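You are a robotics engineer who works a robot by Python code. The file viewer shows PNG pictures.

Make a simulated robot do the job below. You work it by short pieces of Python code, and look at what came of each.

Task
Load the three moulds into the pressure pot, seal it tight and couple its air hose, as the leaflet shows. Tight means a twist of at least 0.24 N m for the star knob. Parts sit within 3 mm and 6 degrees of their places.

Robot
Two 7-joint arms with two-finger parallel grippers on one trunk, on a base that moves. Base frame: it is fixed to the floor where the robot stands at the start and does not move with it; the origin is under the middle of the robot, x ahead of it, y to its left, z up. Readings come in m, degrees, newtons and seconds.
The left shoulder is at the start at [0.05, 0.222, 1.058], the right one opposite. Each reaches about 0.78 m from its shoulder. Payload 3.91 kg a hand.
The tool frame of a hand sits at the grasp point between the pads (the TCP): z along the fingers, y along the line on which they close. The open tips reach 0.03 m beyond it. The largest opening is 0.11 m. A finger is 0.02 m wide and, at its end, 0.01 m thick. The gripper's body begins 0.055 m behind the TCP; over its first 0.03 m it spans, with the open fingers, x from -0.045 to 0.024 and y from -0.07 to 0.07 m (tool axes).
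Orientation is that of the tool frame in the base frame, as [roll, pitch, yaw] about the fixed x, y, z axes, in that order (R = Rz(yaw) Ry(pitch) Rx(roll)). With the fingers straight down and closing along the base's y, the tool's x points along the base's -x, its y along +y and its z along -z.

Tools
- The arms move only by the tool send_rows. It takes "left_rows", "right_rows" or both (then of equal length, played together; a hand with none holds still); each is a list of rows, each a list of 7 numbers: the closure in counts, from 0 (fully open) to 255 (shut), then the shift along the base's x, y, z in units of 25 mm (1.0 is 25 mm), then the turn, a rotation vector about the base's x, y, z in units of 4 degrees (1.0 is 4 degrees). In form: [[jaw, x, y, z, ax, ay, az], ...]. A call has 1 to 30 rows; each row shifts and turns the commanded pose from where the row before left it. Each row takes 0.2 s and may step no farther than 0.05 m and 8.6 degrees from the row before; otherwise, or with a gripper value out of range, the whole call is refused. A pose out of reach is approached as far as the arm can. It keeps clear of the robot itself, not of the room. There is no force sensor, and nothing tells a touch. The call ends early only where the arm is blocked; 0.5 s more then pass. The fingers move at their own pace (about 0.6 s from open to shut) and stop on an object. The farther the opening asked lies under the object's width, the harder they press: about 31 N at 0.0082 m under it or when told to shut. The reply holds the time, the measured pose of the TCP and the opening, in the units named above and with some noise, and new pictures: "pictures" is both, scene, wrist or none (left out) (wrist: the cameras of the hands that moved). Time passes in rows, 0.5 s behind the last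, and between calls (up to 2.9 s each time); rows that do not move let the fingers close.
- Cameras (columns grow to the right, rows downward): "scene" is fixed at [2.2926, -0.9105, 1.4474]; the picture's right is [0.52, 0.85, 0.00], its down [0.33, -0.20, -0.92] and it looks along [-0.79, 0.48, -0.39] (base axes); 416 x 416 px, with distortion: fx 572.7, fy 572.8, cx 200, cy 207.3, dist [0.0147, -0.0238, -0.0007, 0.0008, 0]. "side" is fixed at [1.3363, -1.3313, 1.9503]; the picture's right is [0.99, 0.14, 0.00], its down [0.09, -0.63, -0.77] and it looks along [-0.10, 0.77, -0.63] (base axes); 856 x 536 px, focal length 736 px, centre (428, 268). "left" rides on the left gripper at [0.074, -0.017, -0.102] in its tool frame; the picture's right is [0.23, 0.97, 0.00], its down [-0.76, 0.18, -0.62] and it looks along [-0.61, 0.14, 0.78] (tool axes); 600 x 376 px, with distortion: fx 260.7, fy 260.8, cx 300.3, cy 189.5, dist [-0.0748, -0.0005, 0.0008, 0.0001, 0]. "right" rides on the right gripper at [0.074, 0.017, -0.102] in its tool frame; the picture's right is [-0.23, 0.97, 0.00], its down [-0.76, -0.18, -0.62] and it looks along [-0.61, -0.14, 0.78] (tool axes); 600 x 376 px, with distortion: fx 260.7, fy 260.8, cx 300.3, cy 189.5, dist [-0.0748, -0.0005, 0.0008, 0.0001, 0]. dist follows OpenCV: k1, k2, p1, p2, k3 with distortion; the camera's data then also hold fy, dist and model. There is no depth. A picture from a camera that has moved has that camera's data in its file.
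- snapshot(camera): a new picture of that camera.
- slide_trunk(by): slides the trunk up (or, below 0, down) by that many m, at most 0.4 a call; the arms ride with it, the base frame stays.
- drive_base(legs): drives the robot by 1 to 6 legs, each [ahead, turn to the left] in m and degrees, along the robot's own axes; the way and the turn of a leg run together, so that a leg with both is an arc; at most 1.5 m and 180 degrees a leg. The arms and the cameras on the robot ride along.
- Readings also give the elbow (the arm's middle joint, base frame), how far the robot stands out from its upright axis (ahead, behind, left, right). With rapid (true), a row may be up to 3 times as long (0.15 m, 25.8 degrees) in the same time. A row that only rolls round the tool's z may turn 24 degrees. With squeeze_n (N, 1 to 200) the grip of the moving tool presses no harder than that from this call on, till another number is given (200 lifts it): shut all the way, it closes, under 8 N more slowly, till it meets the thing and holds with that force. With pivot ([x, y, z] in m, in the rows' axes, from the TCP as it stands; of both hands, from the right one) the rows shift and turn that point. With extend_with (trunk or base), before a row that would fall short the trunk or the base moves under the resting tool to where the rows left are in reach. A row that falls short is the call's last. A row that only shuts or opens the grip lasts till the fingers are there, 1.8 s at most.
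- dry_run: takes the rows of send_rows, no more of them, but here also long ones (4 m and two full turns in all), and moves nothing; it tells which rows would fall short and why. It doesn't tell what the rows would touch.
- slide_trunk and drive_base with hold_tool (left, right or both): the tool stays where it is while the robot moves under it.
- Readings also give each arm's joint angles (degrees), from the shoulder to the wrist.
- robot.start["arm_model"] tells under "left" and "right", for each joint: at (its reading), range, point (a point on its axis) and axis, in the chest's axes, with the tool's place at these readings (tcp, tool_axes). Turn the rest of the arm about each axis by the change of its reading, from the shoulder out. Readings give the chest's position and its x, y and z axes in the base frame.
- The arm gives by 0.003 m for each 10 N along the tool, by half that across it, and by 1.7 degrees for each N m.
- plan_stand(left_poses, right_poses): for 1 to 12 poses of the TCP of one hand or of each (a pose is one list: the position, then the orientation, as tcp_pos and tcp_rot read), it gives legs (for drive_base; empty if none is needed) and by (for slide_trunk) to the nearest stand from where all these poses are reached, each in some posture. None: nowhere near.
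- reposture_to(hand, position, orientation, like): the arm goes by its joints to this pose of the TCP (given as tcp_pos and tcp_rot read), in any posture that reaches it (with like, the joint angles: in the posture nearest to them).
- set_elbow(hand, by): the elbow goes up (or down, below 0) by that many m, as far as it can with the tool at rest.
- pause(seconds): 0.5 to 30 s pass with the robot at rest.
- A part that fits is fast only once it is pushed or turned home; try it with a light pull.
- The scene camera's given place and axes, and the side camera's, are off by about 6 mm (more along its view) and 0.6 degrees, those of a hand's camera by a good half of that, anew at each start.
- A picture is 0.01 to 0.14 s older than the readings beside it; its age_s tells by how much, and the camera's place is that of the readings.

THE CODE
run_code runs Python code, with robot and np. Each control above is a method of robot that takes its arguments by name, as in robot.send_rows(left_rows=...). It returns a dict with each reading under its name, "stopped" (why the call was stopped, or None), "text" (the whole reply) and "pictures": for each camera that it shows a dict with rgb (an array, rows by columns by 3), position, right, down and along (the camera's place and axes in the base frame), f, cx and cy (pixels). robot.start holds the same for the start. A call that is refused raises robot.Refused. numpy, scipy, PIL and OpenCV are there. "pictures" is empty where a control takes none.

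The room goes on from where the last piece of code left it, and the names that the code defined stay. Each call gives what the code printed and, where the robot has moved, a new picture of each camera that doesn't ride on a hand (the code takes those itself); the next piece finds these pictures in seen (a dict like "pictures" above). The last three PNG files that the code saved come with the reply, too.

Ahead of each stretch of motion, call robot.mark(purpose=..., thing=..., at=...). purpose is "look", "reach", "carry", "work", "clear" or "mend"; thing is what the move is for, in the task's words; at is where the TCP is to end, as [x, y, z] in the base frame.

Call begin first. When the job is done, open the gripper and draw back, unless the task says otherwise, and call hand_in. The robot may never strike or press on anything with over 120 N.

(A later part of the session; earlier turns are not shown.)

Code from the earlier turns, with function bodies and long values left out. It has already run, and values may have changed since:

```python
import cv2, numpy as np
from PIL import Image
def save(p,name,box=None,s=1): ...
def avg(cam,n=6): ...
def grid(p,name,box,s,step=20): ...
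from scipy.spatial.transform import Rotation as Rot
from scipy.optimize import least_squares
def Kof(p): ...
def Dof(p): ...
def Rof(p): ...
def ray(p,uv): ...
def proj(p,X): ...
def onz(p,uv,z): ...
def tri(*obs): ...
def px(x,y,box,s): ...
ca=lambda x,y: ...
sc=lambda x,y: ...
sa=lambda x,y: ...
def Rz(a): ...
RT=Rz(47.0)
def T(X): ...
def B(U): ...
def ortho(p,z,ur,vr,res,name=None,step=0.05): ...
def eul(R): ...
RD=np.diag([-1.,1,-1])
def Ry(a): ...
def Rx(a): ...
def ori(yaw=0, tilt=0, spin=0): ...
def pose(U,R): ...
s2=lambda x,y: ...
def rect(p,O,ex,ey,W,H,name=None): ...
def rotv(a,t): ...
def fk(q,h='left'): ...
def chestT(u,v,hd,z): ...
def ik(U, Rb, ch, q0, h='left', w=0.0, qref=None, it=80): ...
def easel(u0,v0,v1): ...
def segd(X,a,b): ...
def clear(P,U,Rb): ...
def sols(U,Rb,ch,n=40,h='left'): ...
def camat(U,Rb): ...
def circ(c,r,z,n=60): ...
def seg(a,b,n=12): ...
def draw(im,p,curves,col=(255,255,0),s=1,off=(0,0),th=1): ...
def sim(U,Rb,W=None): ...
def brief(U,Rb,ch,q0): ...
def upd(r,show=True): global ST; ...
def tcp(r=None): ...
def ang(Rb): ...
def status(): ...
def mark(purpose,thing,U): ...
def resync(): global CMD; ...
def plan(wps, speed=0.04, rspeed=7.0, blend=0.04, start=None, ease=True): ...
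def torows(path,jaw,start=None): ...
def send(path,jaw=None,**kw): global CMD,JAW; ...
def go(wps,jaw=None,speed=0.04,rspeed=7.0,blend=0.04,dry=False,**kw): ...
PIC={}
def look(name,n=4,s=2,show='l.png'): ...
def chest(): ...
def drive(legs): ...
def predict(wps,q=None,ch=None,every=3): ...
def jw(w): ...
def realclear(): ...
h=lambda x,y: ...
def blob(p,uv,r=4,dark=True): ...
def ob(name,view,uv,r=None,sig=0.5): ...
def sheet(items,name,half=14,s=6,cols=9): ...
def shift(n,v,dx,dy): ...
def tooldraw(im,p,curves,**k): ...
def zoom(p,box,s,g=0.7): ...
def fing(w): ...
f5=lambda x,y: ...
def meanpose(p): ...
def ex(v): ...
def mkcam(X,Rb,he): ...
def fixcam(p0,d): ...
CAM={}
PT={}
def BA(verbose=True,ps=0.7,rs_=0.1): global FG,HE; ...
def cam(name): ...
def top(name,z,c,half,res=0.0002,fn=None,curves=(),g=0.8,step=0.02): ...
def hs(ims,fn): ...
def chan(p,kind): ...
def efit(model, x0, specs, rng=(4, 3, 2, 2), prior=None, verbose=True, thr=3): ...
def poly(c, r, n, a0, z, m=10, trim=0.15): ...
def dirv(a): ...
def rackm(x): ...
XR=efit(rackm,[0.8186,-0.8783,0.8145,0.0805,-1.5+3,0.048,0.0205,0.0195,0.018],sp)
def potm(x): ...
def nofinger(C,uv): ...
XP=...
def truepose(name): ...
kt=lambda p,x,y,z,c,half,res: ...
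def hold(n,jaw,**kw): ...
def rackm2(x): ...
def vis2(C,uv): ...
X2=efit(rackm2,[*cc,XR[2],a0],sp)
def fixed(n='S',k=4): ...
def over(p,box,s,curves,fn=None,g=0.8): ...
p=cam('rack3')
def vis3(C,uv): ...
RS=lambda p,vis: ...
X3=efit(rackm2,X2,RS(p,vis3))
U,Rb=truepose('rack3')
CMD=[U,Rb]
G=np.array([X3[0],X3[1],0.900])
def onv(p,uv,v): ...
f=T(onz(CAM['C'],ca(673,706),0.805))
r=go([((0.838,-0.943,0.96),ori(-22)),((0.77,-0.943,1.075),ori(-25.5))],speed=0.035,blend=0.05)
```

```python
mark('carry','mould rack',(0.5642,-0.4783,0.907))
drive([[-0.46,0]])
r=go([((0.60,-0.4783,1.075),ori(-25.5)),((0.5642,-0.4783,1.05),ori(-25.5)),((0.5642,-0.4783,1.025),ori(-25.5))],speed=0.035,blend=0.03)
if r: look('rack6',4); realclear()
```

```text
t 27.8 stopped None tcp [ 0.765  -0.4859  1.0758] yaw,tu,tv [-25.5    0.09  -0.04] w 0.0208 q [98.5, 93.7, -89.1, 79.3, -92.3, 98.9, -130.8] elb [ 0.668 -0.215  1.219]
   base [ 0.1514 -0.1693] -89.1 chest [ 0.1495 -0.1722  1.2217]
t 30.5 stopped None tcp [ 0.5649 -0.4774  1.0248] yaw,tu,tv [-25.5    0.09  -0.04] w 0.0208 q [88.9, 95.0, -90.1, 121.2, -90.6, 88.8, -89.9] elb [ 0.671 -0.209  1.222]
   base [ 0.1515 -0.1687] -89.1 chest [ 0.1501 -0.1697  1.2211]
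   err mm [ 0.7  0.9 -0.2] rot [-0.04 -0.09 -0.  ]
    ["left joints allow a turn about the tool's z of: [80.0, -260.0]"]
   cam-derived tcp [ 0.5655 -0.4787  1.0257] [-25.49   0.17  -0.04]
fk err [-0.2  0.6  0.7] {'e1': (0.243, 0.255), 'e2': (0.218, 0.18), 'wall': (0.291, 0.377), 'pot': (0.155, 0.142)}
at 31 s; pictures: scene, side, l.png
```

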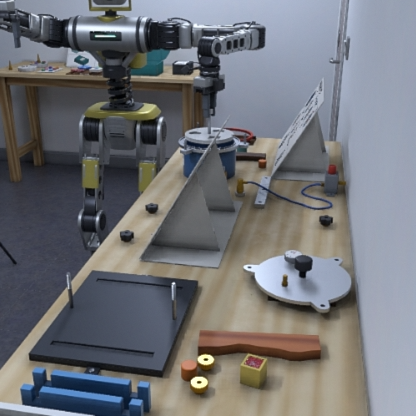

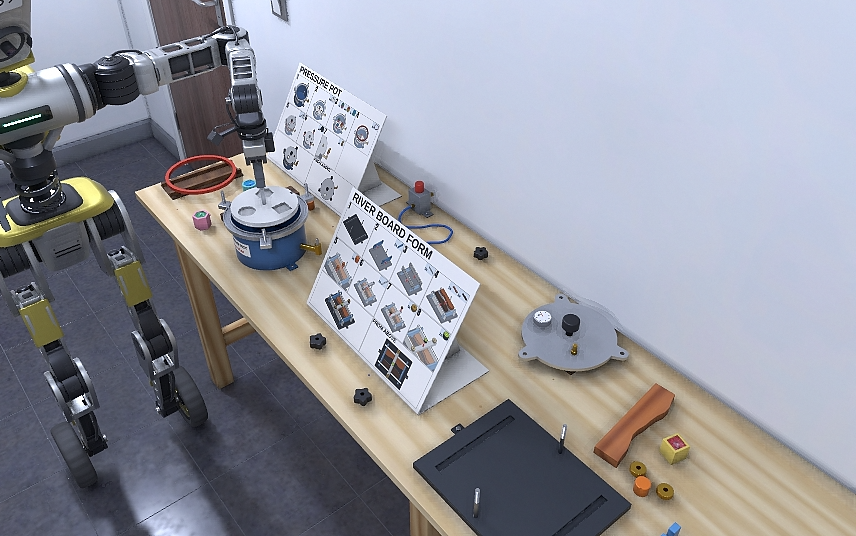

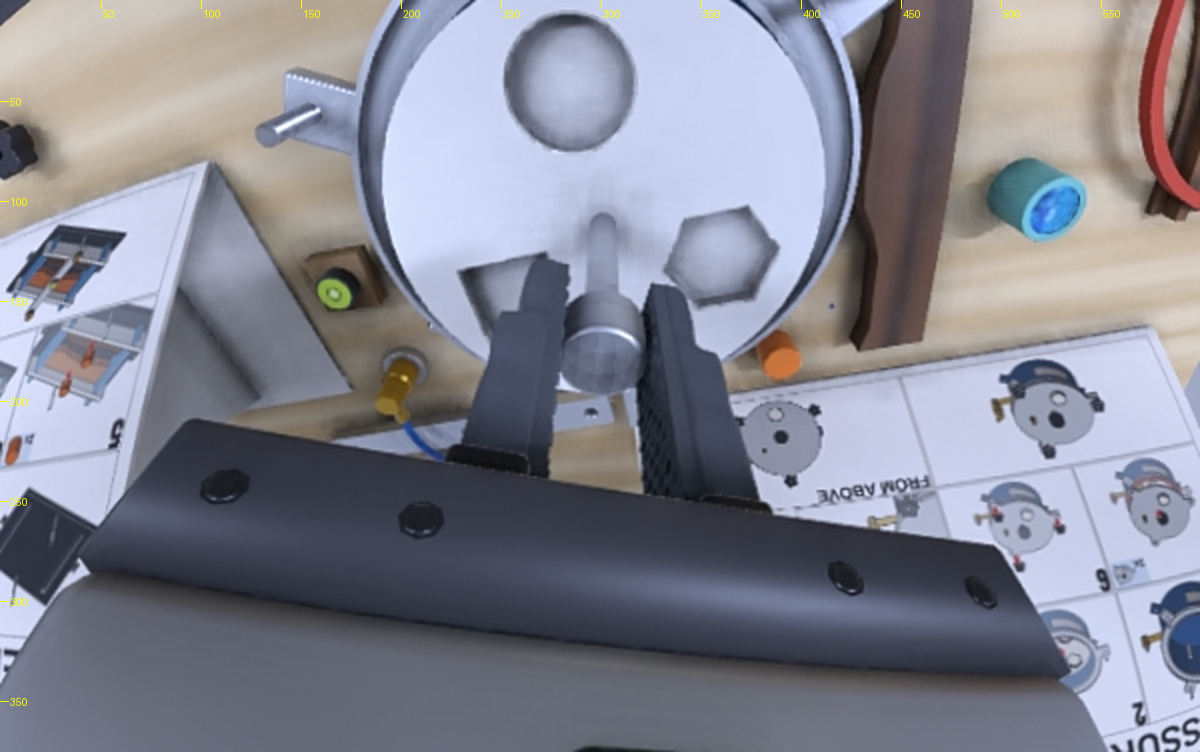

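```python
v='rack6'
ob('lk',v,h(781,437),r=5); ob('lk2',v,h(1056,420),r=6); ob('b3',v,h(591,413),r=5); ob('s1',v,h(267,135),sig=0.7); ob('orange',v,h(784,361),sig=0.7); ob('lBL',v,h(1152,326),sig=0.7); ob('e2BL',v,h(209,162),sig=0.7)
ob('kC','rack3',h(815,366),r=3.5); ob('h1','rack3',h(95,159),r=6); ob('h3','rack3',h(107,440),r=5); ob('gauge','rack3',h(249,343),sig=0.7)
ob('h1','rack5',h(300,220),r=5); ob('h3','rack5',h(274,412),r=4); ob('gauge','rack5',h(400,334),sig=0.7); ob('b1','rack5',h(922,49),r=6); ob('b2','rack5',h(1082,28),r=6); ob('red','rack5',h(1141,334),sig=0.7)
BA(False); print({k:PT[k].round(4) for k in('s1','s2','s3','h1','h2','h3','kC','kA')})
XP=efit(potm,XP,[(cam('pot1'),'i','R',1,nofinger),(cam('pot2'),'i','R',1,nofinger),(cam('S'),'i','R',1)])
p=cam(v); U,Rb=truepose(v); print('true',U,ang(Rb))
def vis6(C,uv): return ~((uv[:,0]>240)&(uv[:,0]<365)&(uv[:,1]>128))&(uv[:,1]>12)
sp=[(p,'o','gray',-1,vis6)]+[(p,k,'gray',1,vis6) for k in['r']+['h%d'%i for i in range(6)]+['s%d'%i for i in range(4)]]
X6=efit(rackm2,[U[0],U[1],U[2]-0.087,0.6],sp)
cs=list(rackm2(X6).values())+[circ(XP,0.0847,XP[2]),circ(XP,0.1025,XP[2])]
over(p,(120,0,480,220),4,cs,'a.png')
cs=list(rackm2(X6).values())+[circ(XP,0.0847,XP[2])]
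over(fixed('S'),(205,165,325,265),8,cs,'b.png');
```

```text
he [-0.82  0.37  2.87  0.3  -0.08 -0.27] sd [0.78 0.36 1.25 0.11 0.13 0.07] fg [ 9.58  1.34 29.74] rms 0.46
{'s1': array([ 0.5057, -0.5811,  0.9446]), 's2': array([ 0.504 , -0.3755,  0.9475]), 's3': array([ 0.6827, -0.4772,  0.9451]), 'h1': array([ 0.7826, -1.1674,  0.8267]), 'h2': array([ 0.9744, -1.0915,  0.8262]), 'h3': array([ 0.9436, -1.296 ,  0.827 ]), 'kC': array([ 0.9521, -0.842 ,  0.8232]), 'kA': array([ 0.4673, -0.8507,  0.8234])}
fit [ 0.5645 -0.478   0.9126  0.0846] n [110, 121, 121] med 0.13
true [ 0.5648 -0.4783  1.0251] (np.float64(-25.4743322715306), np.float64(0.05102439711125997), np.float64(-0.10648308730436425))
fit [ 0.5644 -0.4786  0.938   0.6609] n [67, 34, 4, 10, 10, 10, 8, 0, 0, 0, 4, 7] med 0.25
at 31 s; pictures: a.png, b.png
```

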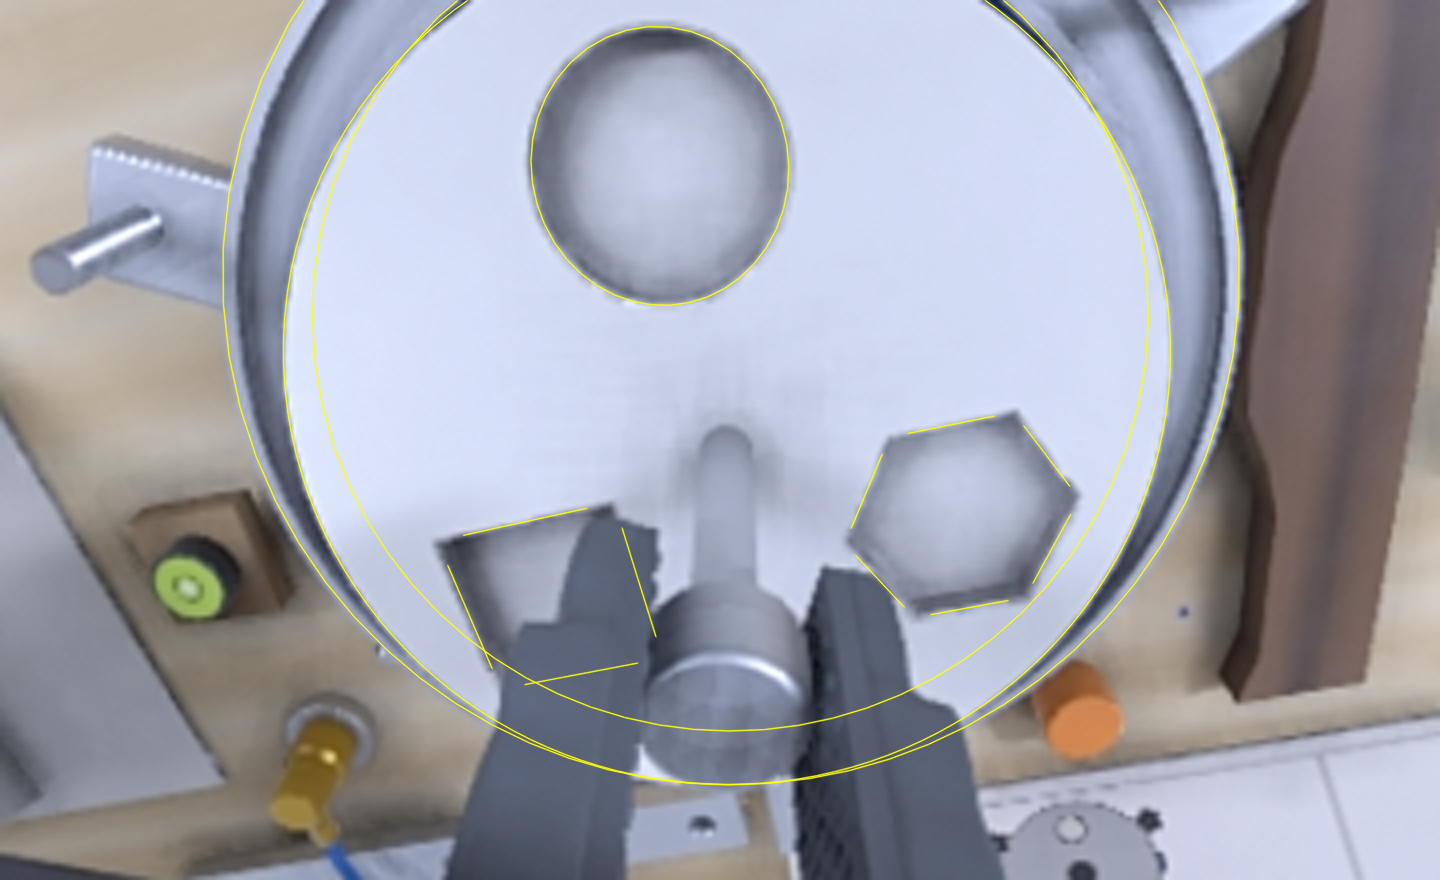

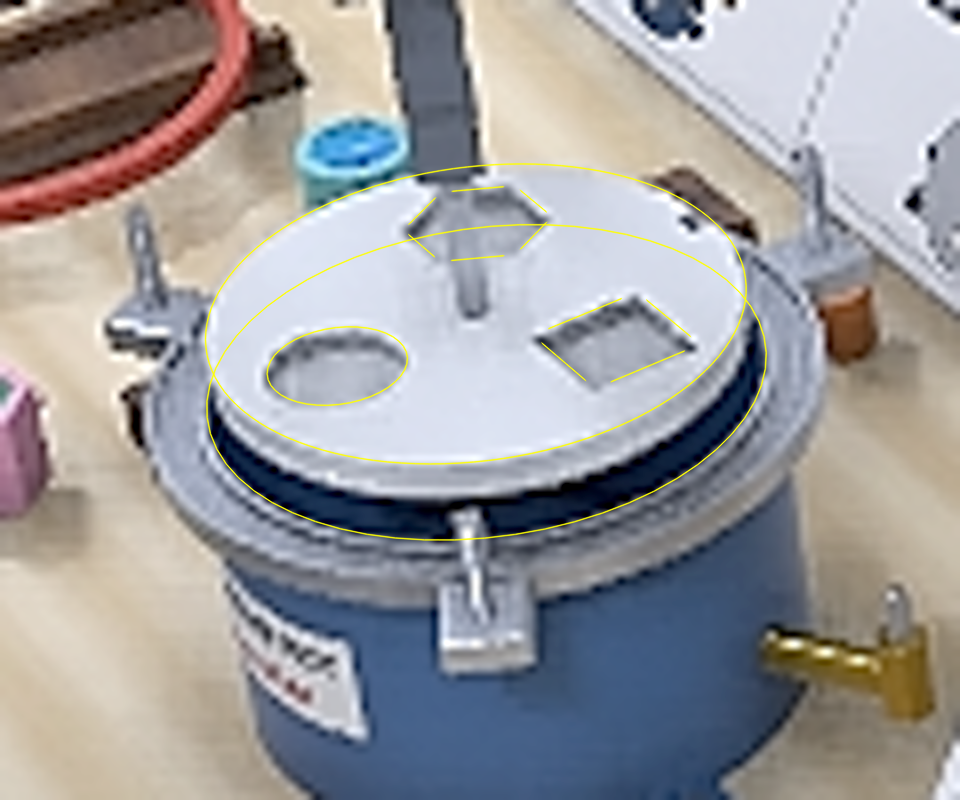

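```python
mark('carry','mould rack',(0.5645,-0.478,0.906))
r=go([((0.5642,-0.4778,0.965),ori(-25.6)),((0.5642,-0.4778,0.935),ori(-25.6))],speed=0.018)
if r:
    look('rack7',4); p=cam('rack7'); U,Rb=truepose('rack7')
    RS6=lambda p:[(p,'o','gray',-1,vis6)]+[(p,k,'gray',1,vis6) for k in['r']+['h%d'%i for i in range(6)]+['s%d'%i for i in range(4)]]
    X7=efit(rackm2,[U[0],U[1],U[2]-0.087,0.6],RS6(p)); print(X7[:3]-U)
```

```text
t 32.3 stopped None tcp [ 0.5648 -0.4774  0.9361] yaw,tu,tv [-25.6    0.18  -0.31] w 0.0208 q [78.3, 91.9, -98.1, 118.0, -99.5, 72.2, -88.5] elb [ 0.669 -0.224  1.216]
   base [ 0.1515 -0.1687] -89.1 chest [ 0.1497 -0.1694  1.2212]
   err mm [0.6 0.4 1.1] rot [-0.31 -0.18 -0.  ]
    ["left joints allow a turn about the tool's z of: [80.0, -260.0]"]
   cam-derived tcp [ 0.5648 -0.477   0.9358] [-25.39   0.27  -0.16]
fit [ 0.5651 -0.4779  0.8486  0.6225] n [67, 35, 3, 10, 10, 10, 7, 0, 0, 0, 4, 7] med 0.36
[ 0.0003 -0.0007 -0.0873]
at 32 s; pictures: scene, side, l.png
```

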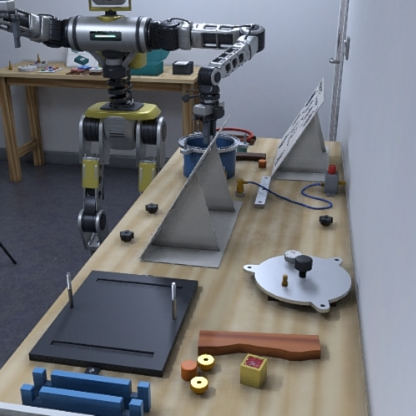

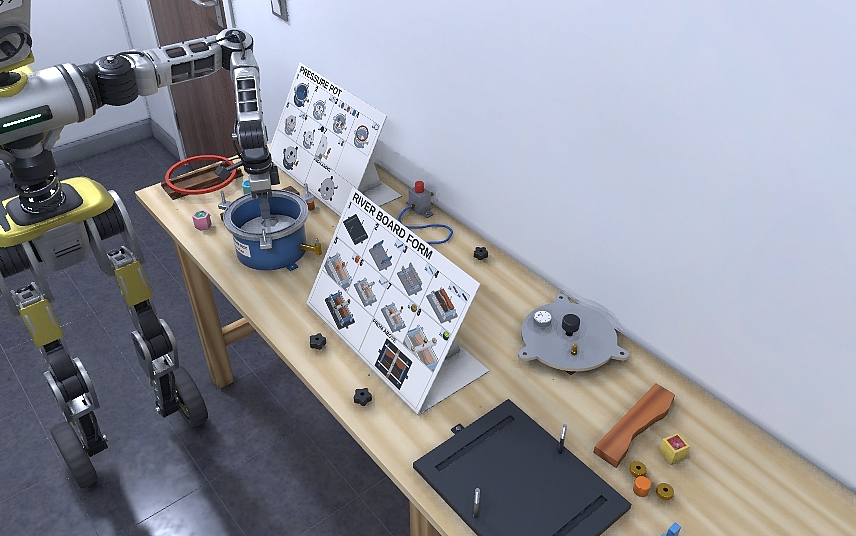

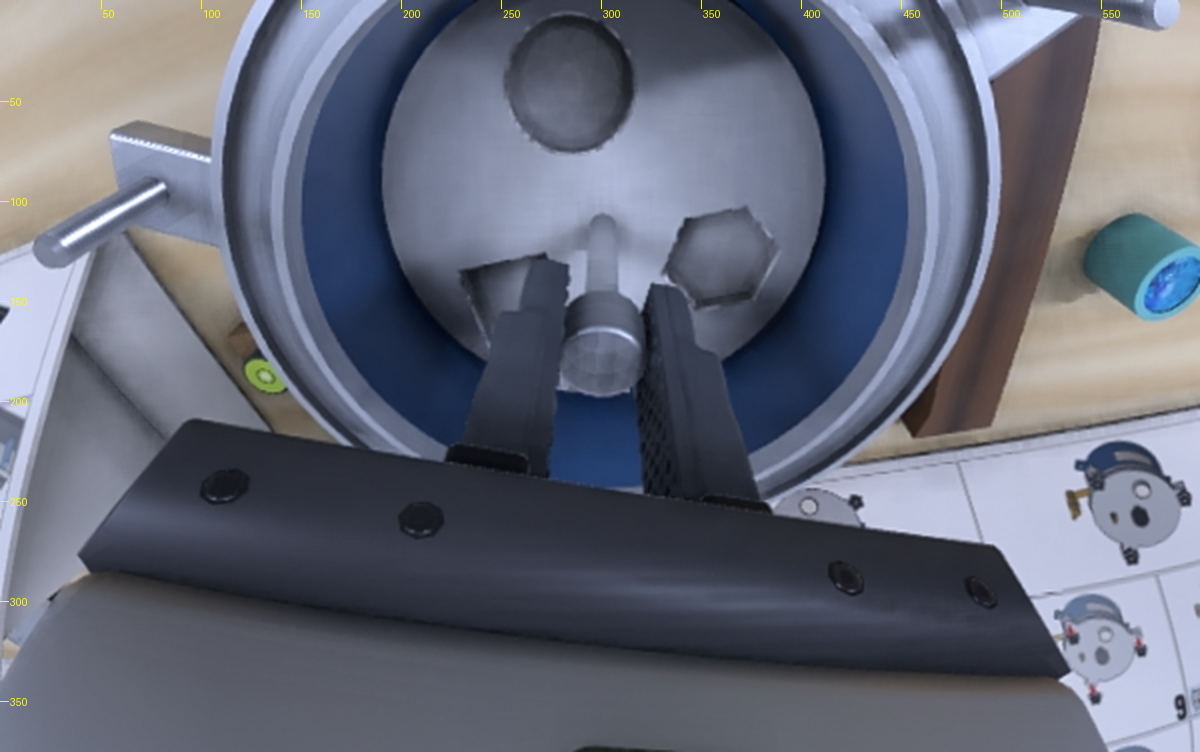

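```python
r=go([((0.5640,-0.4779,0.9035),ori(-25.6))],speed=0.011)
if r:
    look('rack8',4); p=cam('rack8'); U,Rb=truepose('rack8')
    X8=efit(rackm2,[U[0],U[1],U[2]-0.087,0.6],RS6(p)); print(U,X8[:3]-U)
```

```text
t 33.6 stopped None tcp [ 0.5578 -0.4724  0.9141] yaw,tu,tv [-25.9   -0.67  -0.01] w 0.0212 q [75.2, 90.3, -99.8, 116.7, -100.7, 67.9, -88.1] elb [ 0.67  -0.231  1.214]
   base [ 0.1515 -0.1688] -89.1 chest [ 0.1472 -0.1672  1.2215]
   err mm [-6.2  5.5 10.6] rot [-0.01  0.67 -0.3 ]
    ["left joints allow a turn about the tool's z of: [80.0, -260.0]"]
   cam-derived tcp [ 0.5591 -0.4723  0.9138] [-25.73  -0.54   0.  ]
fit [ 0.5657 -0.4775  0.8298  5.3668] n [26, 12, 0, 8, 0, 0, 3, 0, 0, 0, 2, 0] med 0.39
[ 0.5585 -0.4723  0.914 ] [ 0.0072 -0.0051 -0.0842]
at 34 s; pictures: scene, side, l.png
```

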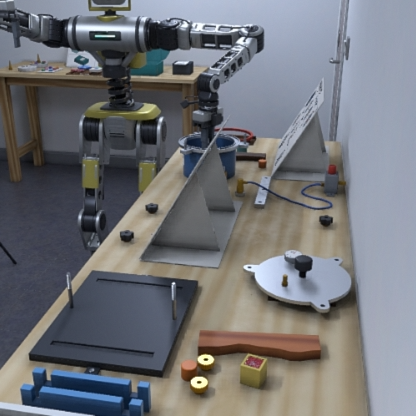

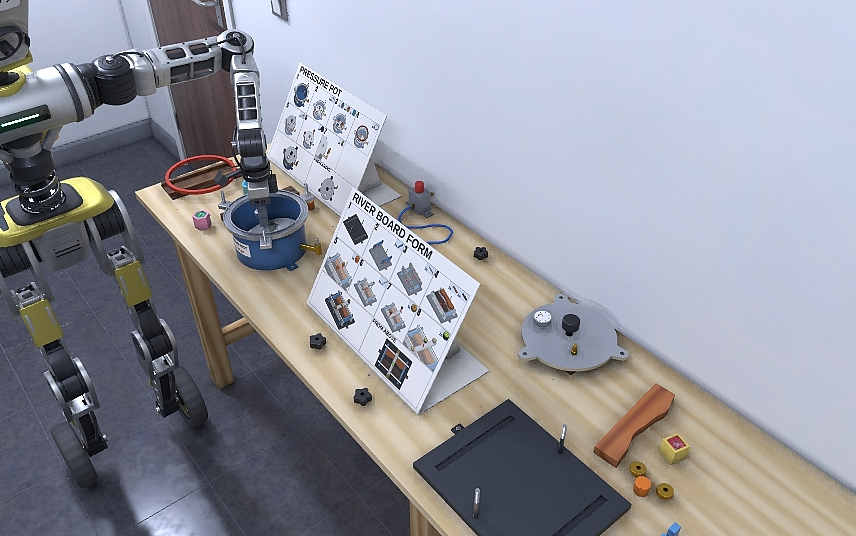

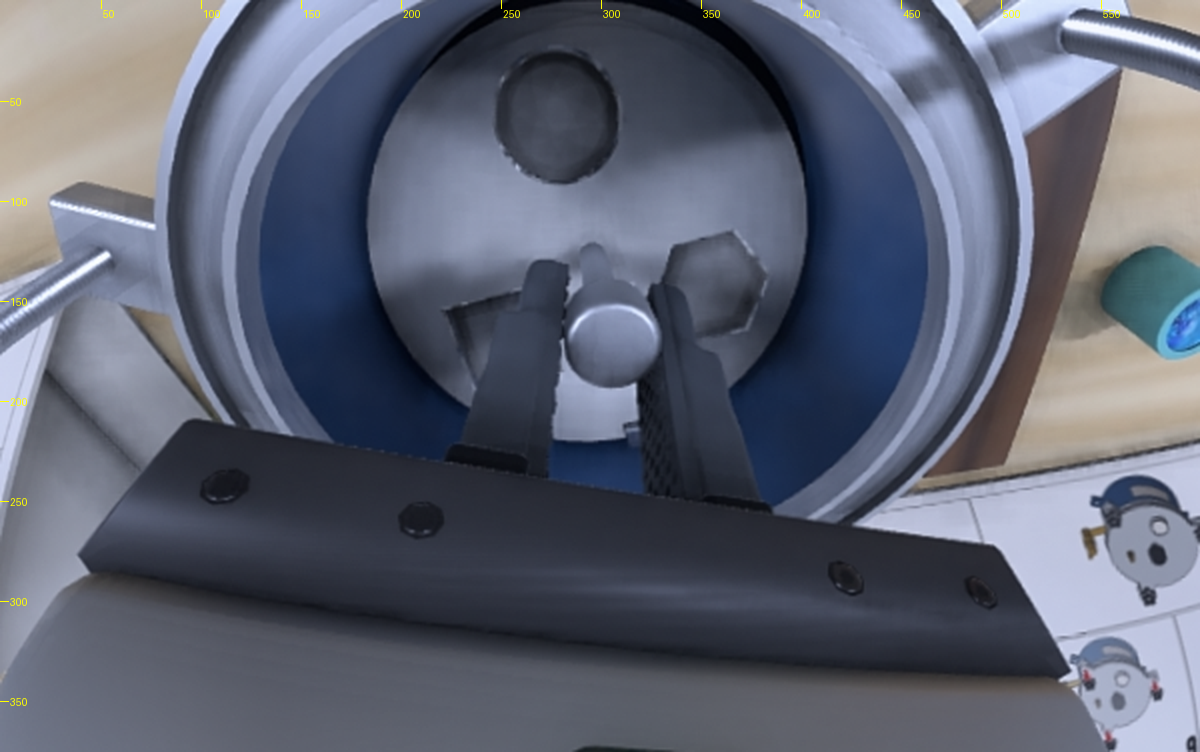

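```python
def rack6d(x):
    d=rackm([0,0,0,XR[3],0,*XR[5:]]); R=Rx(x[4])@Ry(x[5])@Rz(x[3])
    d['k']=circ((0,0),0.0108,0.085,30); d['n']=np.array([(0.081,-0.0052,0),(0.074,-0.0052,0),(0.074,0.0052,0),(0.081,0.0052,0)])
    return {k:c@R.T+x[:3] for k,c in d.items()}
p=cam('rack8')
o=[(h(557,115),(-0.0478,0,0)),(h(445,309),(0.0239-0.0182,-0.0414-0.0182,0)),(h(736,231),(0.0239-0.0197,0.0414+0.0114,0)),(h(768,275),(0.0239,0.0414+0.0227,0)),(h(748,329),(0.0239+0.0197,0.0414+0.0114,0)),(h(672,243),(0.0239-0.0197,0.0414-0.0114,0)),(h(612,345),(0,0,0.085))]
f=lambda x:(proj(p,B(np.array([b for a,b in o])@(Rx(x[4])@Ry(x[5])@Rz(x[3])).T+x[:3]))-[a for a,b in o]).ravel()
s=least_squares(f,[0.565,-0.478,0.83,0,0,0]); print(s.x,s.fun.round(1))
def vis8(C,uv): return ~((uv[:,0]>235)&(uv[:,0]<278)&(uv[:,1]>128))&~((uv[:,0]>315)&(uv[:,0]<362)&(uv[:,1]>140))&(uv[:,1]>6)
X8=efit(rack6d,s.x,[(p,'o','gray',-1,vis8)]+[(p,k,'gray',0,vis8) for k in['r']+['h%d'%i for i in range(6)]+['s%d'%i for i in range(4)]])
d=rack6d(X8); print('notch',d['n'].round(4),'low',d['o'][d['o'][:,2].argmin()],'high',d['o'][d['o'][:,2].argmax()])
key=[np.array([(0.649,-0.4734,z),(0.639,-0.4734,z),(0.639,-0.4814,z),(0.649,-0.4814,z)]) for z in(0.85,)]
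over(p,(160,0,440,250),5,list(d.values())+key,'a.png',g=0.6)
Image.fromarray(np.hstack([zoom(p,(285,195,345,245),10,0.6),zoom(PIC['pot1'],(295,145,355,195),10,0.5)])).save('b.png')
over(fixed('S'),(205,165,325,265),8,list(d.values()),'c.png');
```

```text
[ 0.5639 -0.4778  0.8358  0.1478 -6.6732 -9.8712] [ 0.3  0.4 -0.8 -0.1 -0.7 -0.2  0.8 -0.5 -0.6 -0.7  1.2  1.2 -0.2 -0.1]
fit [ 0.5651 -0.4779  0.8349  0.9136 -7.0522 -9.7152] n [89, 41, 4, 10, 10, 10, 6, 0, 0, 2, 2, 8] med 0.19
notch [[ 0.645  -0.4801  0.849 ]
 [ 0.6381 -0.4803  0.8478]
 [ 0.638  -0.47    0.8465]
 [ 0.6449 -0.4697  0.8477]] low [ 0.4998 -0.433   0.8181] high [ 0.6305 -0.5227  0.8518]
at 34 s; pictures: a.png, b.png, c.png
```

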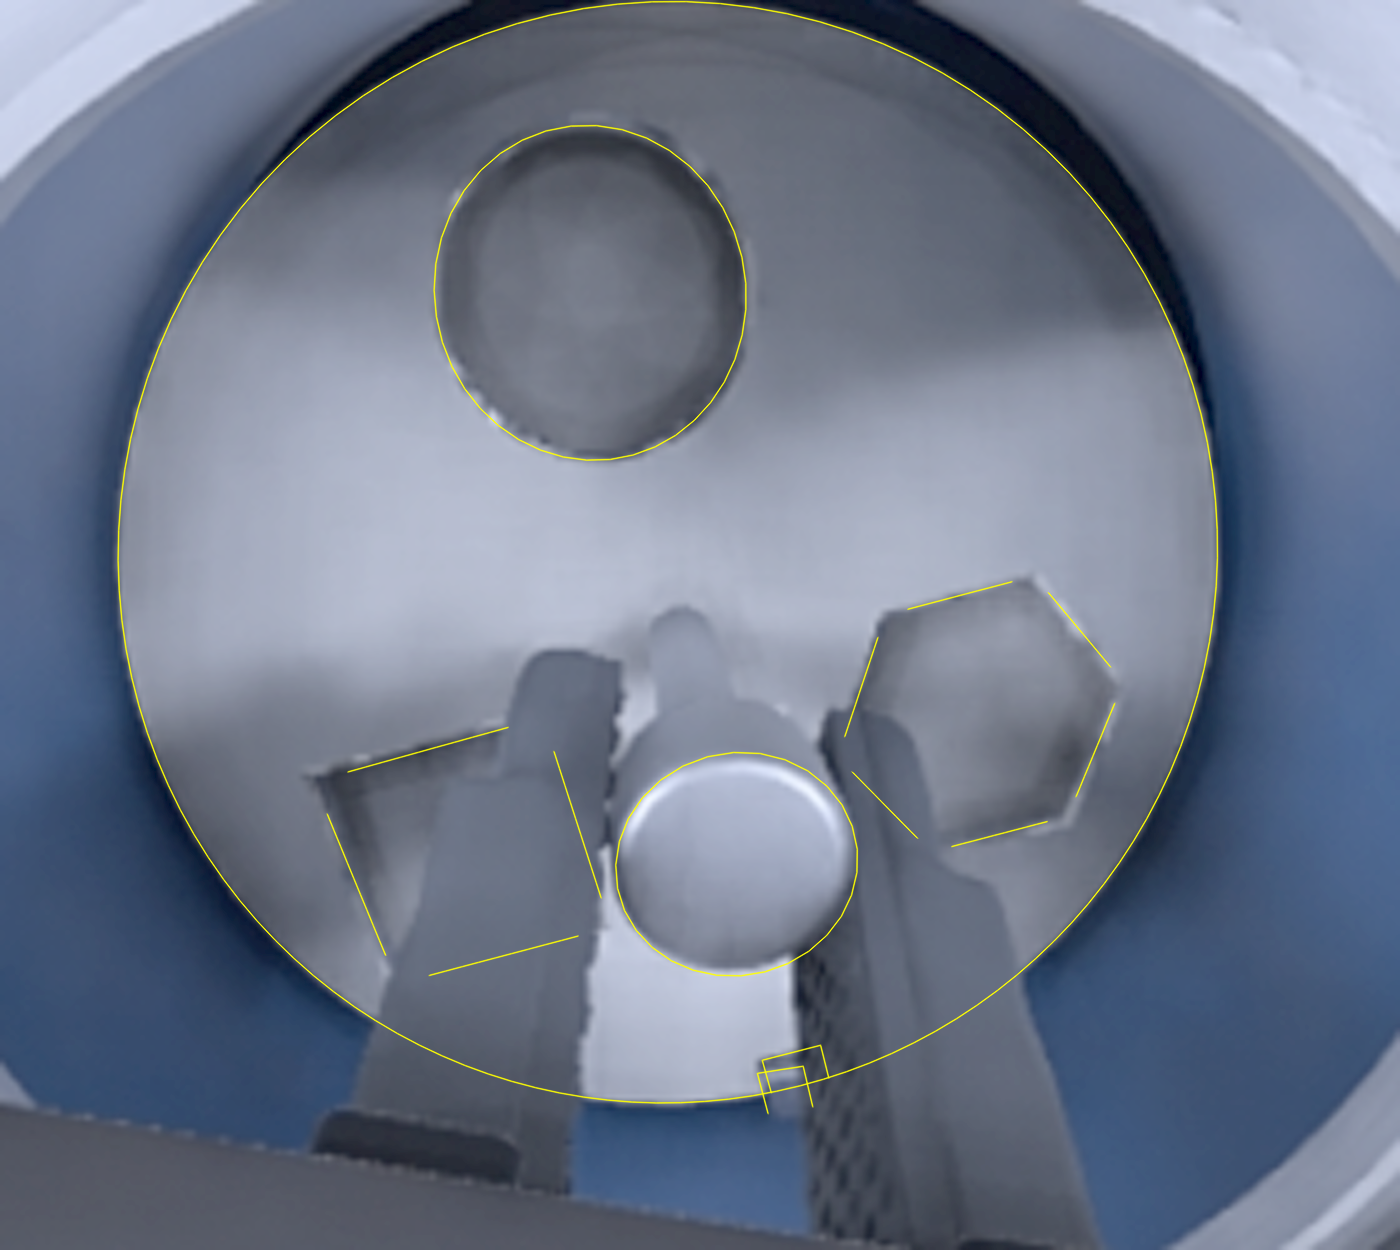

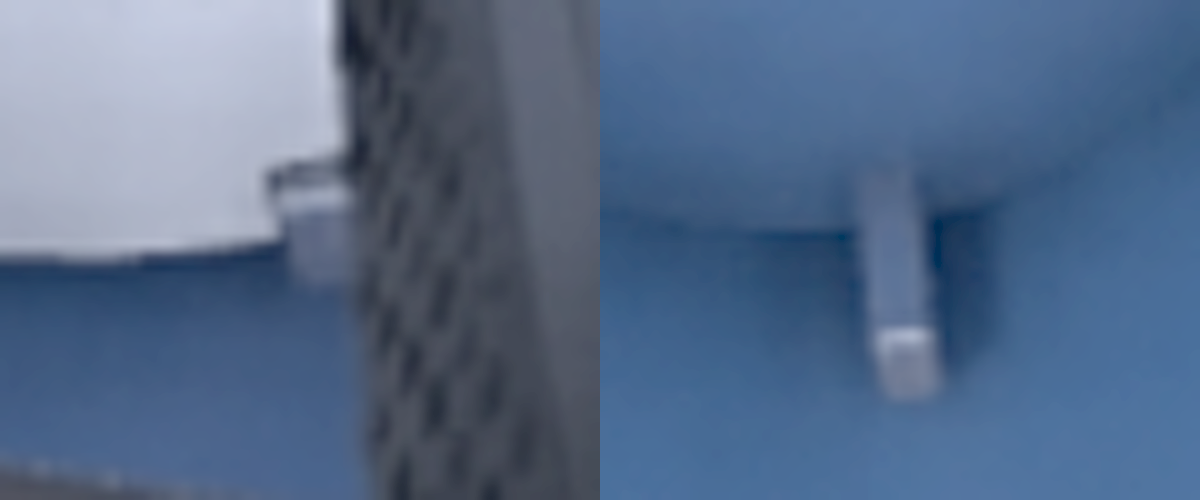

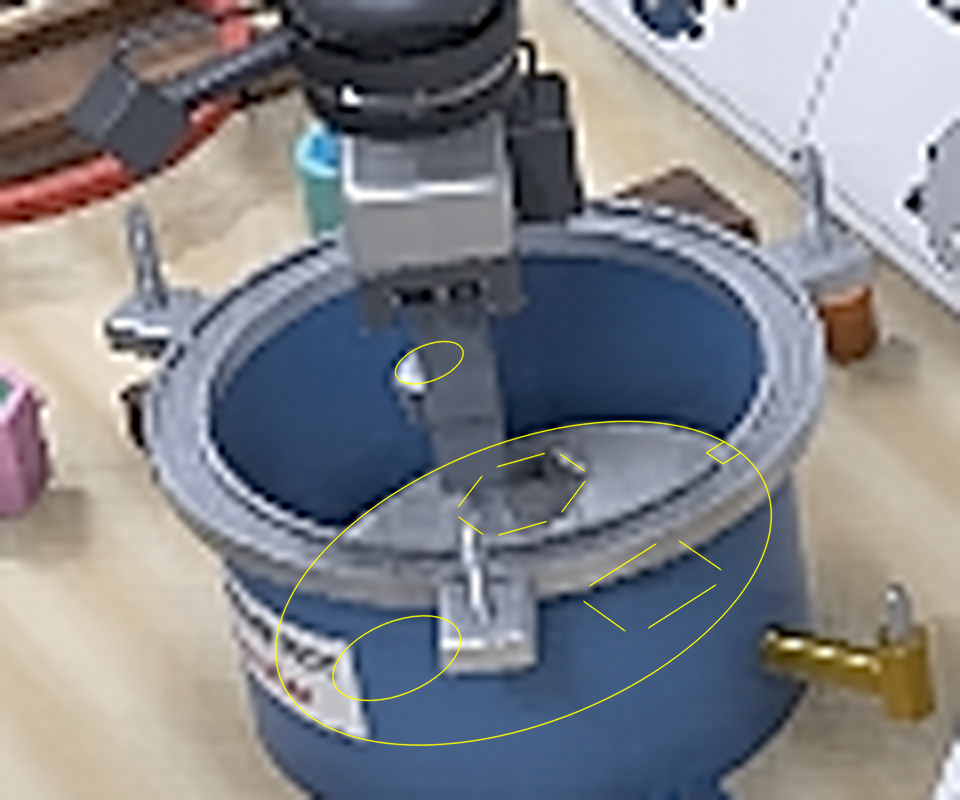

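```python
# pipe height from the side picture
def onplane(p,uv,P0,n):
    o,d=ray(p,uv); o=T(o); d=T(d); return o+d*((np.array(P0)-o)@n)/(d@n)
nrm=np.array([*dirv(30.45),0]); z8=lambda x,y:px(x,y,(205,165),8)
for lab,xy in dict(pipe_root=(768,648),pipe_end=(880,672),plug_top=(897,590),elbow_top=(903,640),elbow_bot=(910,712)).items():
    X=onplane(CAM['S'],z8(*xy),[XP[0],XP[1],0.85],nrm); print(lab,X,np.hypot(*(X[:2]-XP[:2])))
def unroll(p,r=0.0846,a0=100,a1=-110,z0=0.915,z1=0.80):
    A,Z=np.meshgrid(np.radians(np.linspace(a0,a1,1240)),np.linspace(z0,z1,460))
    X=np.c_[XP[0]+r*np.cos(A.ravel()),XP[1]+r*np.sin(A.ravel()),Z.ravel()]; uv=proj(p,B(X)).reshape(460,1240,2).astype(np.float32)
    im=cv2.remap(p['rgb'],uv[...,0],uv[...,1],cv2.INTER_CUBIC); im=(255*(im/255.)**0.5).astype(np.uint8)
    for a in range(-90,91,30): cv2.putText(im,str(a),(int((a0-a)/(a0-a1)*1240),15),0,0.5,(255,255,0),1)
    for z in np.arange(0.81,0.91,0.01): cv2.putText(im,'-%.2f'%z,(0,int((z0-z)/(z0-z1)*460)+4),0,0.4,(255,255,0),1)
    return im
Image.fromarray(np.vstack([unroll(cam('pot1')),unroll(cam('rack7')),unroll(cam('rack8'))])).save('a.png')
```

```text
pipe_root [ 0.6085 -0.5529  0.831 ] 0.08681139832508132
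pipe_end [ 0.6283 -0.5867  0.8322] 0.12600847659291942
plug_top [ 0.6332 -0.5948  0.8665] 0.1354844146749007
elbow_top [ 0.6332 -0.5949  0.8473] 0.13553591957858444
elbow_bot [ 0.6329 -0.5944  0.819 ] 0.135025235957491
at 34 s; pictures: a.png
```

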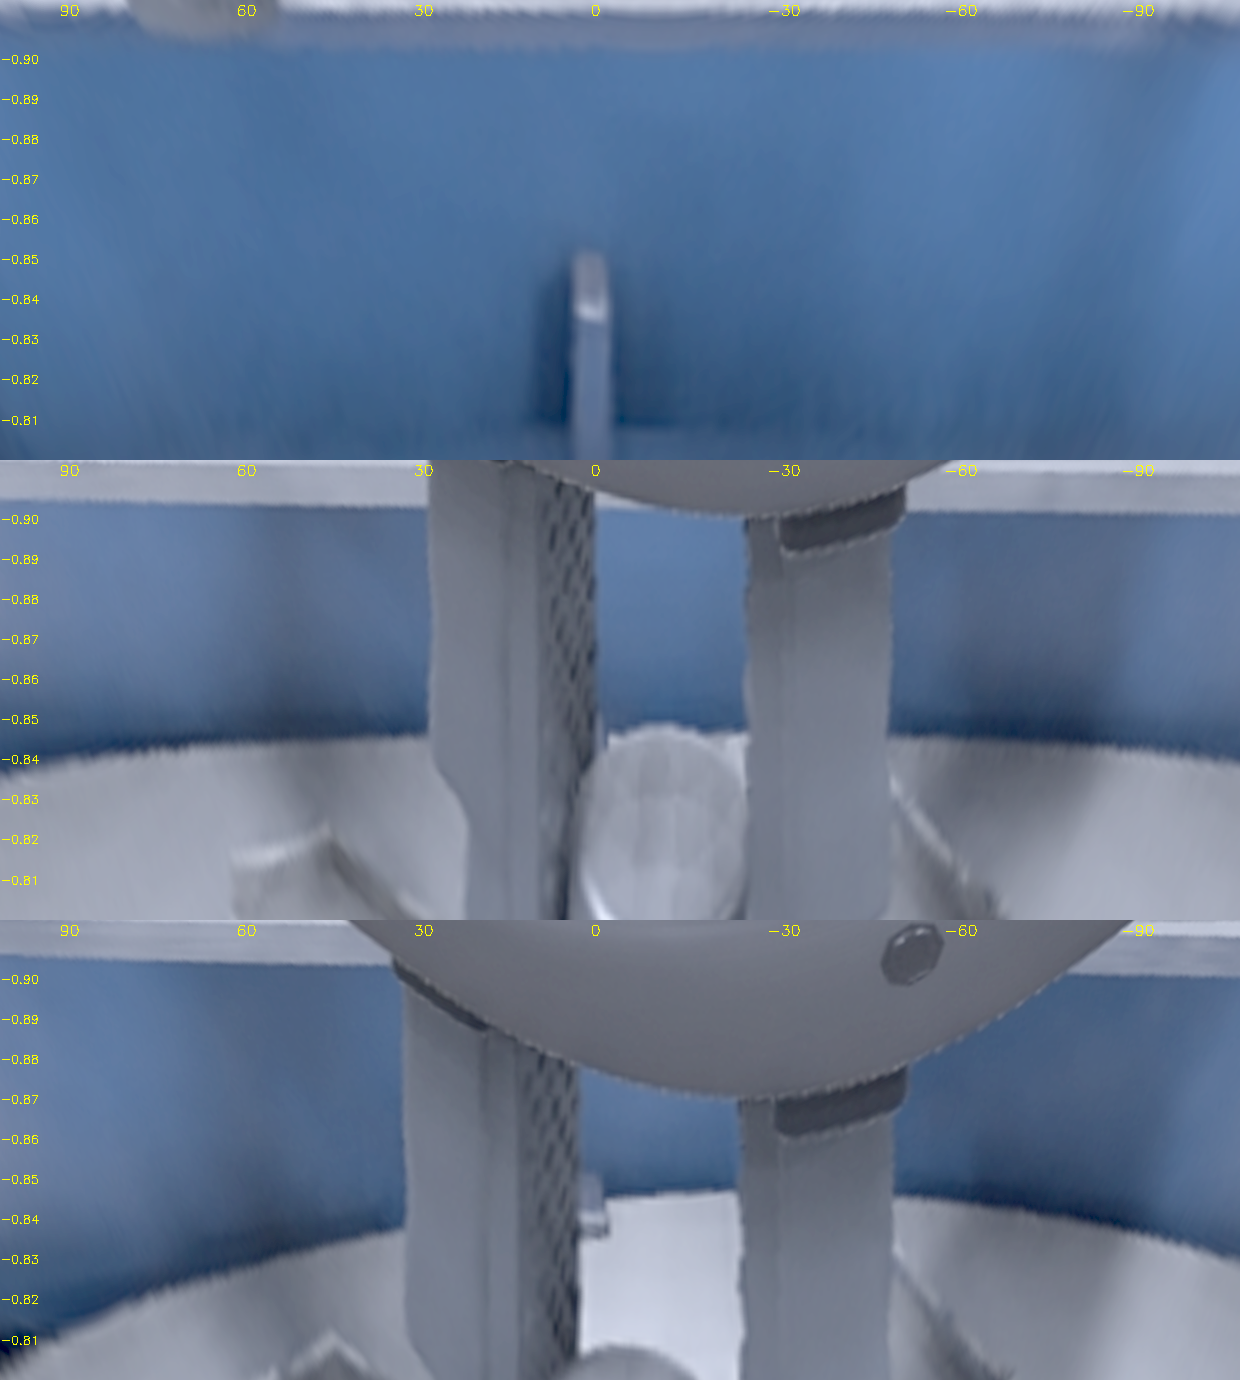

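```python
def inhand(name,pos,Robj):
    U,Rb=truepose(name); Rt=RT.T@Rb; return Rt.T@(np.array(pos)-U),Rt.T@Robj
def toolfor(ih,pos,Robj):
    Rt=Robj@ih[1].T; return np.array(pos)-Rt@ih[0],RT@Rt
R6=lambda x:Rx(x[4])@Ry(x[5])@Rz(x[3])
IH=inhand('rack8',X8[:3],R6(X8)); print(IH[0],Rot.from_matrix(IH[1]@RD).as_rotvec(degrees=True))
U8,R8=truepose('rack8')
tg=toolfor(IH,(0.5630,-0.4773,0.853),Rz(-0.4)); print(tg[0],ang(tg[1]))
mark('mend','mould rack',tg[0])
r=go([(U8+[0,0,0.003],CMD[1]),tg],speed=0.01,rspeed=4,blend=0.003)
def fitrack(name,ih,vis=vis8):
    p=cam(name); U,Rb=truepose(name); Rt=RT.T@Rb; e=Rot.from_matrix(Rt@ih[1]).as_euler('XYZ',degrees=True)
    x=efit(rack6d,[*(U+Rt@ih[0]),e[2],e[0],e[1]],[(p,'o','gray',-1,vis)]+[(p,k,'gray',0,vis) for k in['r']+['h%d'%i for i in range(6)]+['s%d'%i for i in range(4)]],rng=(6,4,3,2,2))
    over(p,(160,0,440,250),4,list(rack6d(x).values())+key,'a.png',g=0.6); return x
key=[np.array([(0.649,-0.4738,0.85),(0.639,-0.4738,0.85),(0.639,-0.4818,0.85),(0.649,-0.4818,0.85)])]
if r: look('rack9',4,show=None); X9=fitrack('rack9',IH)
```

```text
[-0.0092 -0.0017  0.079 ] [  4.6956 -11.6907 -27.1794]
[ 0.5697 -0.4817  0.9321] (np.float64(-27.491603555846428), np.float64(-10.078136741717094), np.float64(7.284570925897315))
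t 35.3 stopped None tcp [ 0.5674 -0.4815  0.9326] yaw,tu,tv [-27.5   -9.95   7.2 ] w 0.0213 q [76.9, 88.3, -96.6, 106.5, -84.0, 75.4, -102.5] elb [ 0.67  -0.24   1.213]
   base [ 0.1515 -0.1687] -89.1 chest [ 0.1492 -0.1701  1.2221]
   err mm [-2.3  0.2  0.5] rot [-0.08 -0.12 -0.  ]
    ["left joints allow a turn about the tool's z of: [60.0, -270.0]"]
   cam-derived tcp [ 0.5691 -0.4835  0.9322] [-27.37  -9.92   7.44]
fit [ 0.5608 -0.4776  0.853  -0.9245  0.5512 -0.8128] n [78, 41, 4, 10, 10, 10, 7, 0, 0, 1, 2, 9] med 0.26
at 35 s; pictures: scene, side, a.png
```

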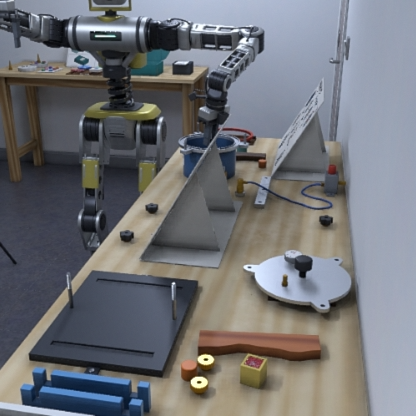

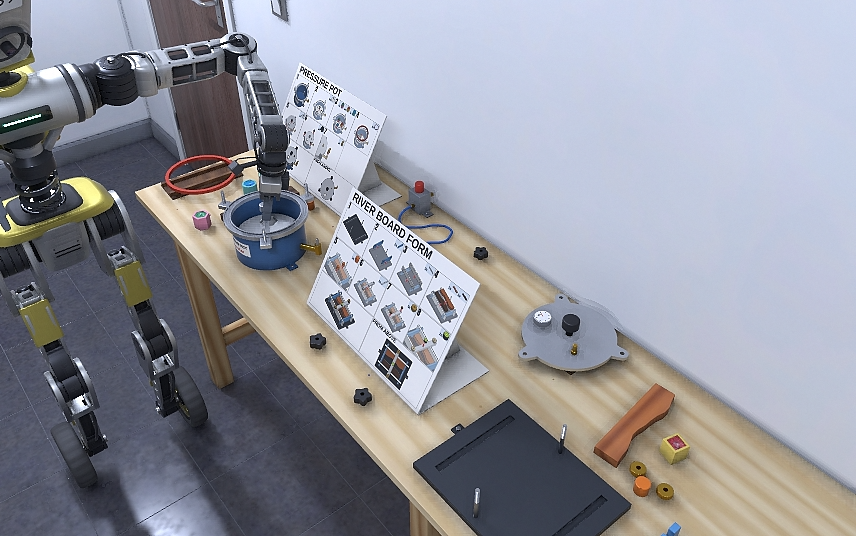

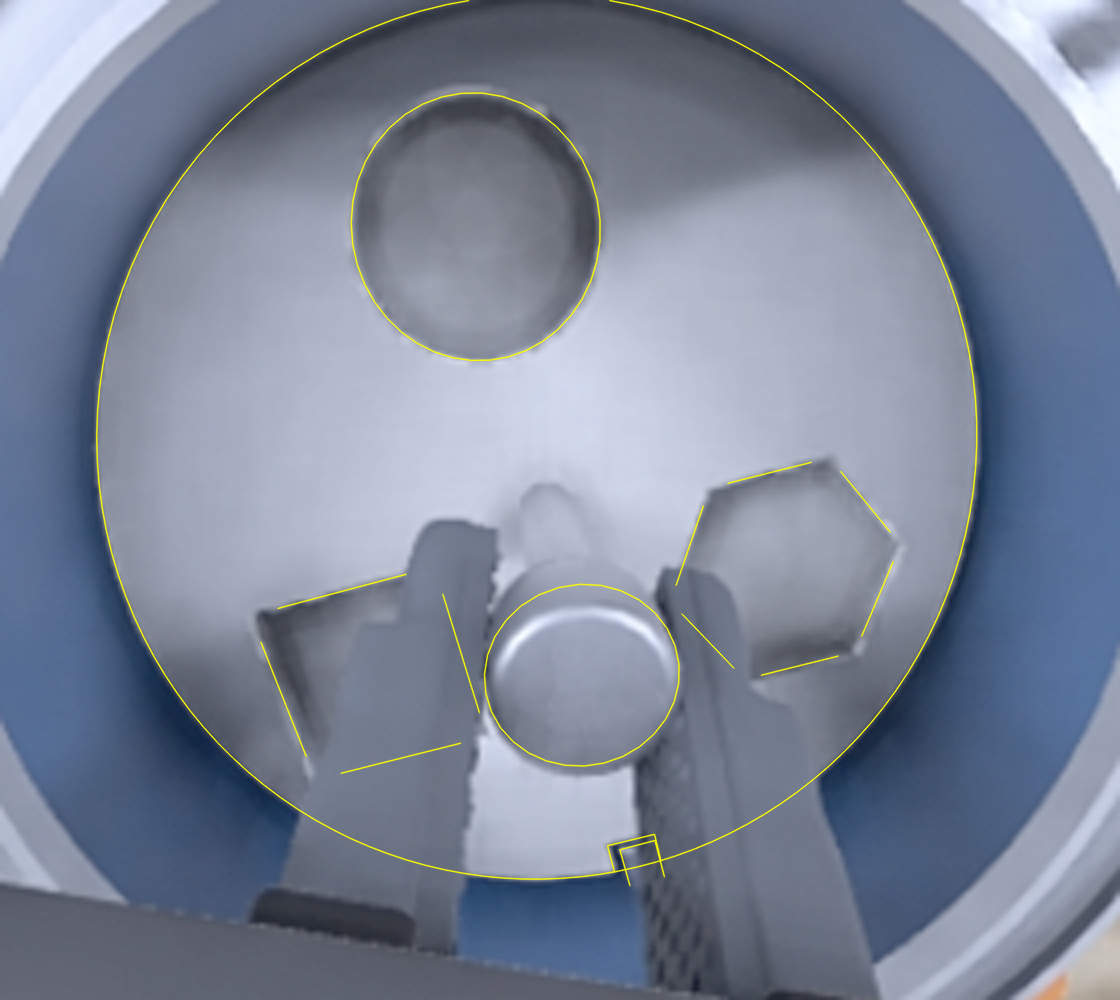

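```python
def rimoff(name,vis=None):
    p=cam(name)
    if vis is None: vis=lambda C,uv:(uv[:,1]<205)&~((uv[:,0]>215)&(uv[:,0]<385)&(uv[:,1]>128))
    x=efit(lambda x:{'i':circ(x[:2],XP[3],x[2],200)},XP[:3],[(p,'i','BR',-1,vis)],prior=lambda x:(x[2]-XP[2])/0.002,verbose=False); return x-XP[:3]
for n in('rack7','rack8','rack9'): print(n,(rimoff(n)*1000).round(1))
def fitrack(name,ih,vis=vis8):
    p=cam(name); U,Rb=truepose(name); Rt=RT.T@Rb; e=Rot.from_matrix(Rt@ih[1]).as_euler('XYZ',degrees=True)
    x=efit(rack6d,[*(U+Rt@ih[0]),e[2],e[0],e[1]],[(p,'o','gray',-1,vis),(p,'k','gray',0,lambda C,uv:(uv[:,1]>178))]+[(p,k,'gray',0,vis) for k in['r']+['h%d'%i for i in range(6)]+['s%d'%i for i in range(4)]],rng=(4,3,2,2))
    over(p,(160,0,440,250),4,list(rack6d(x).values())+key,'a.png',g=0.6); return x
X9=fitrack('rack9',IH); d=rimoff('rack9'); print('rel',(X9[:3]-d-XP[:3])*1000)
```

```text
rack7 [-3.9 -3.5 -0.9]
rack8 [ 0.1  1.7 -9.5]
rack9 [-0.9  1.3  0. ]
fit [ 0.561  -0.4777  0.8531 -0.6818  0.6867 -0.2096] n [79, 13, 40, 4, 10, 10, 10, 7, 0, 0, 1, 2, 8] med 0.26
rel [ -2.6097  -0.9417 -59.4692]
at 35 s; pictures: a.png
```

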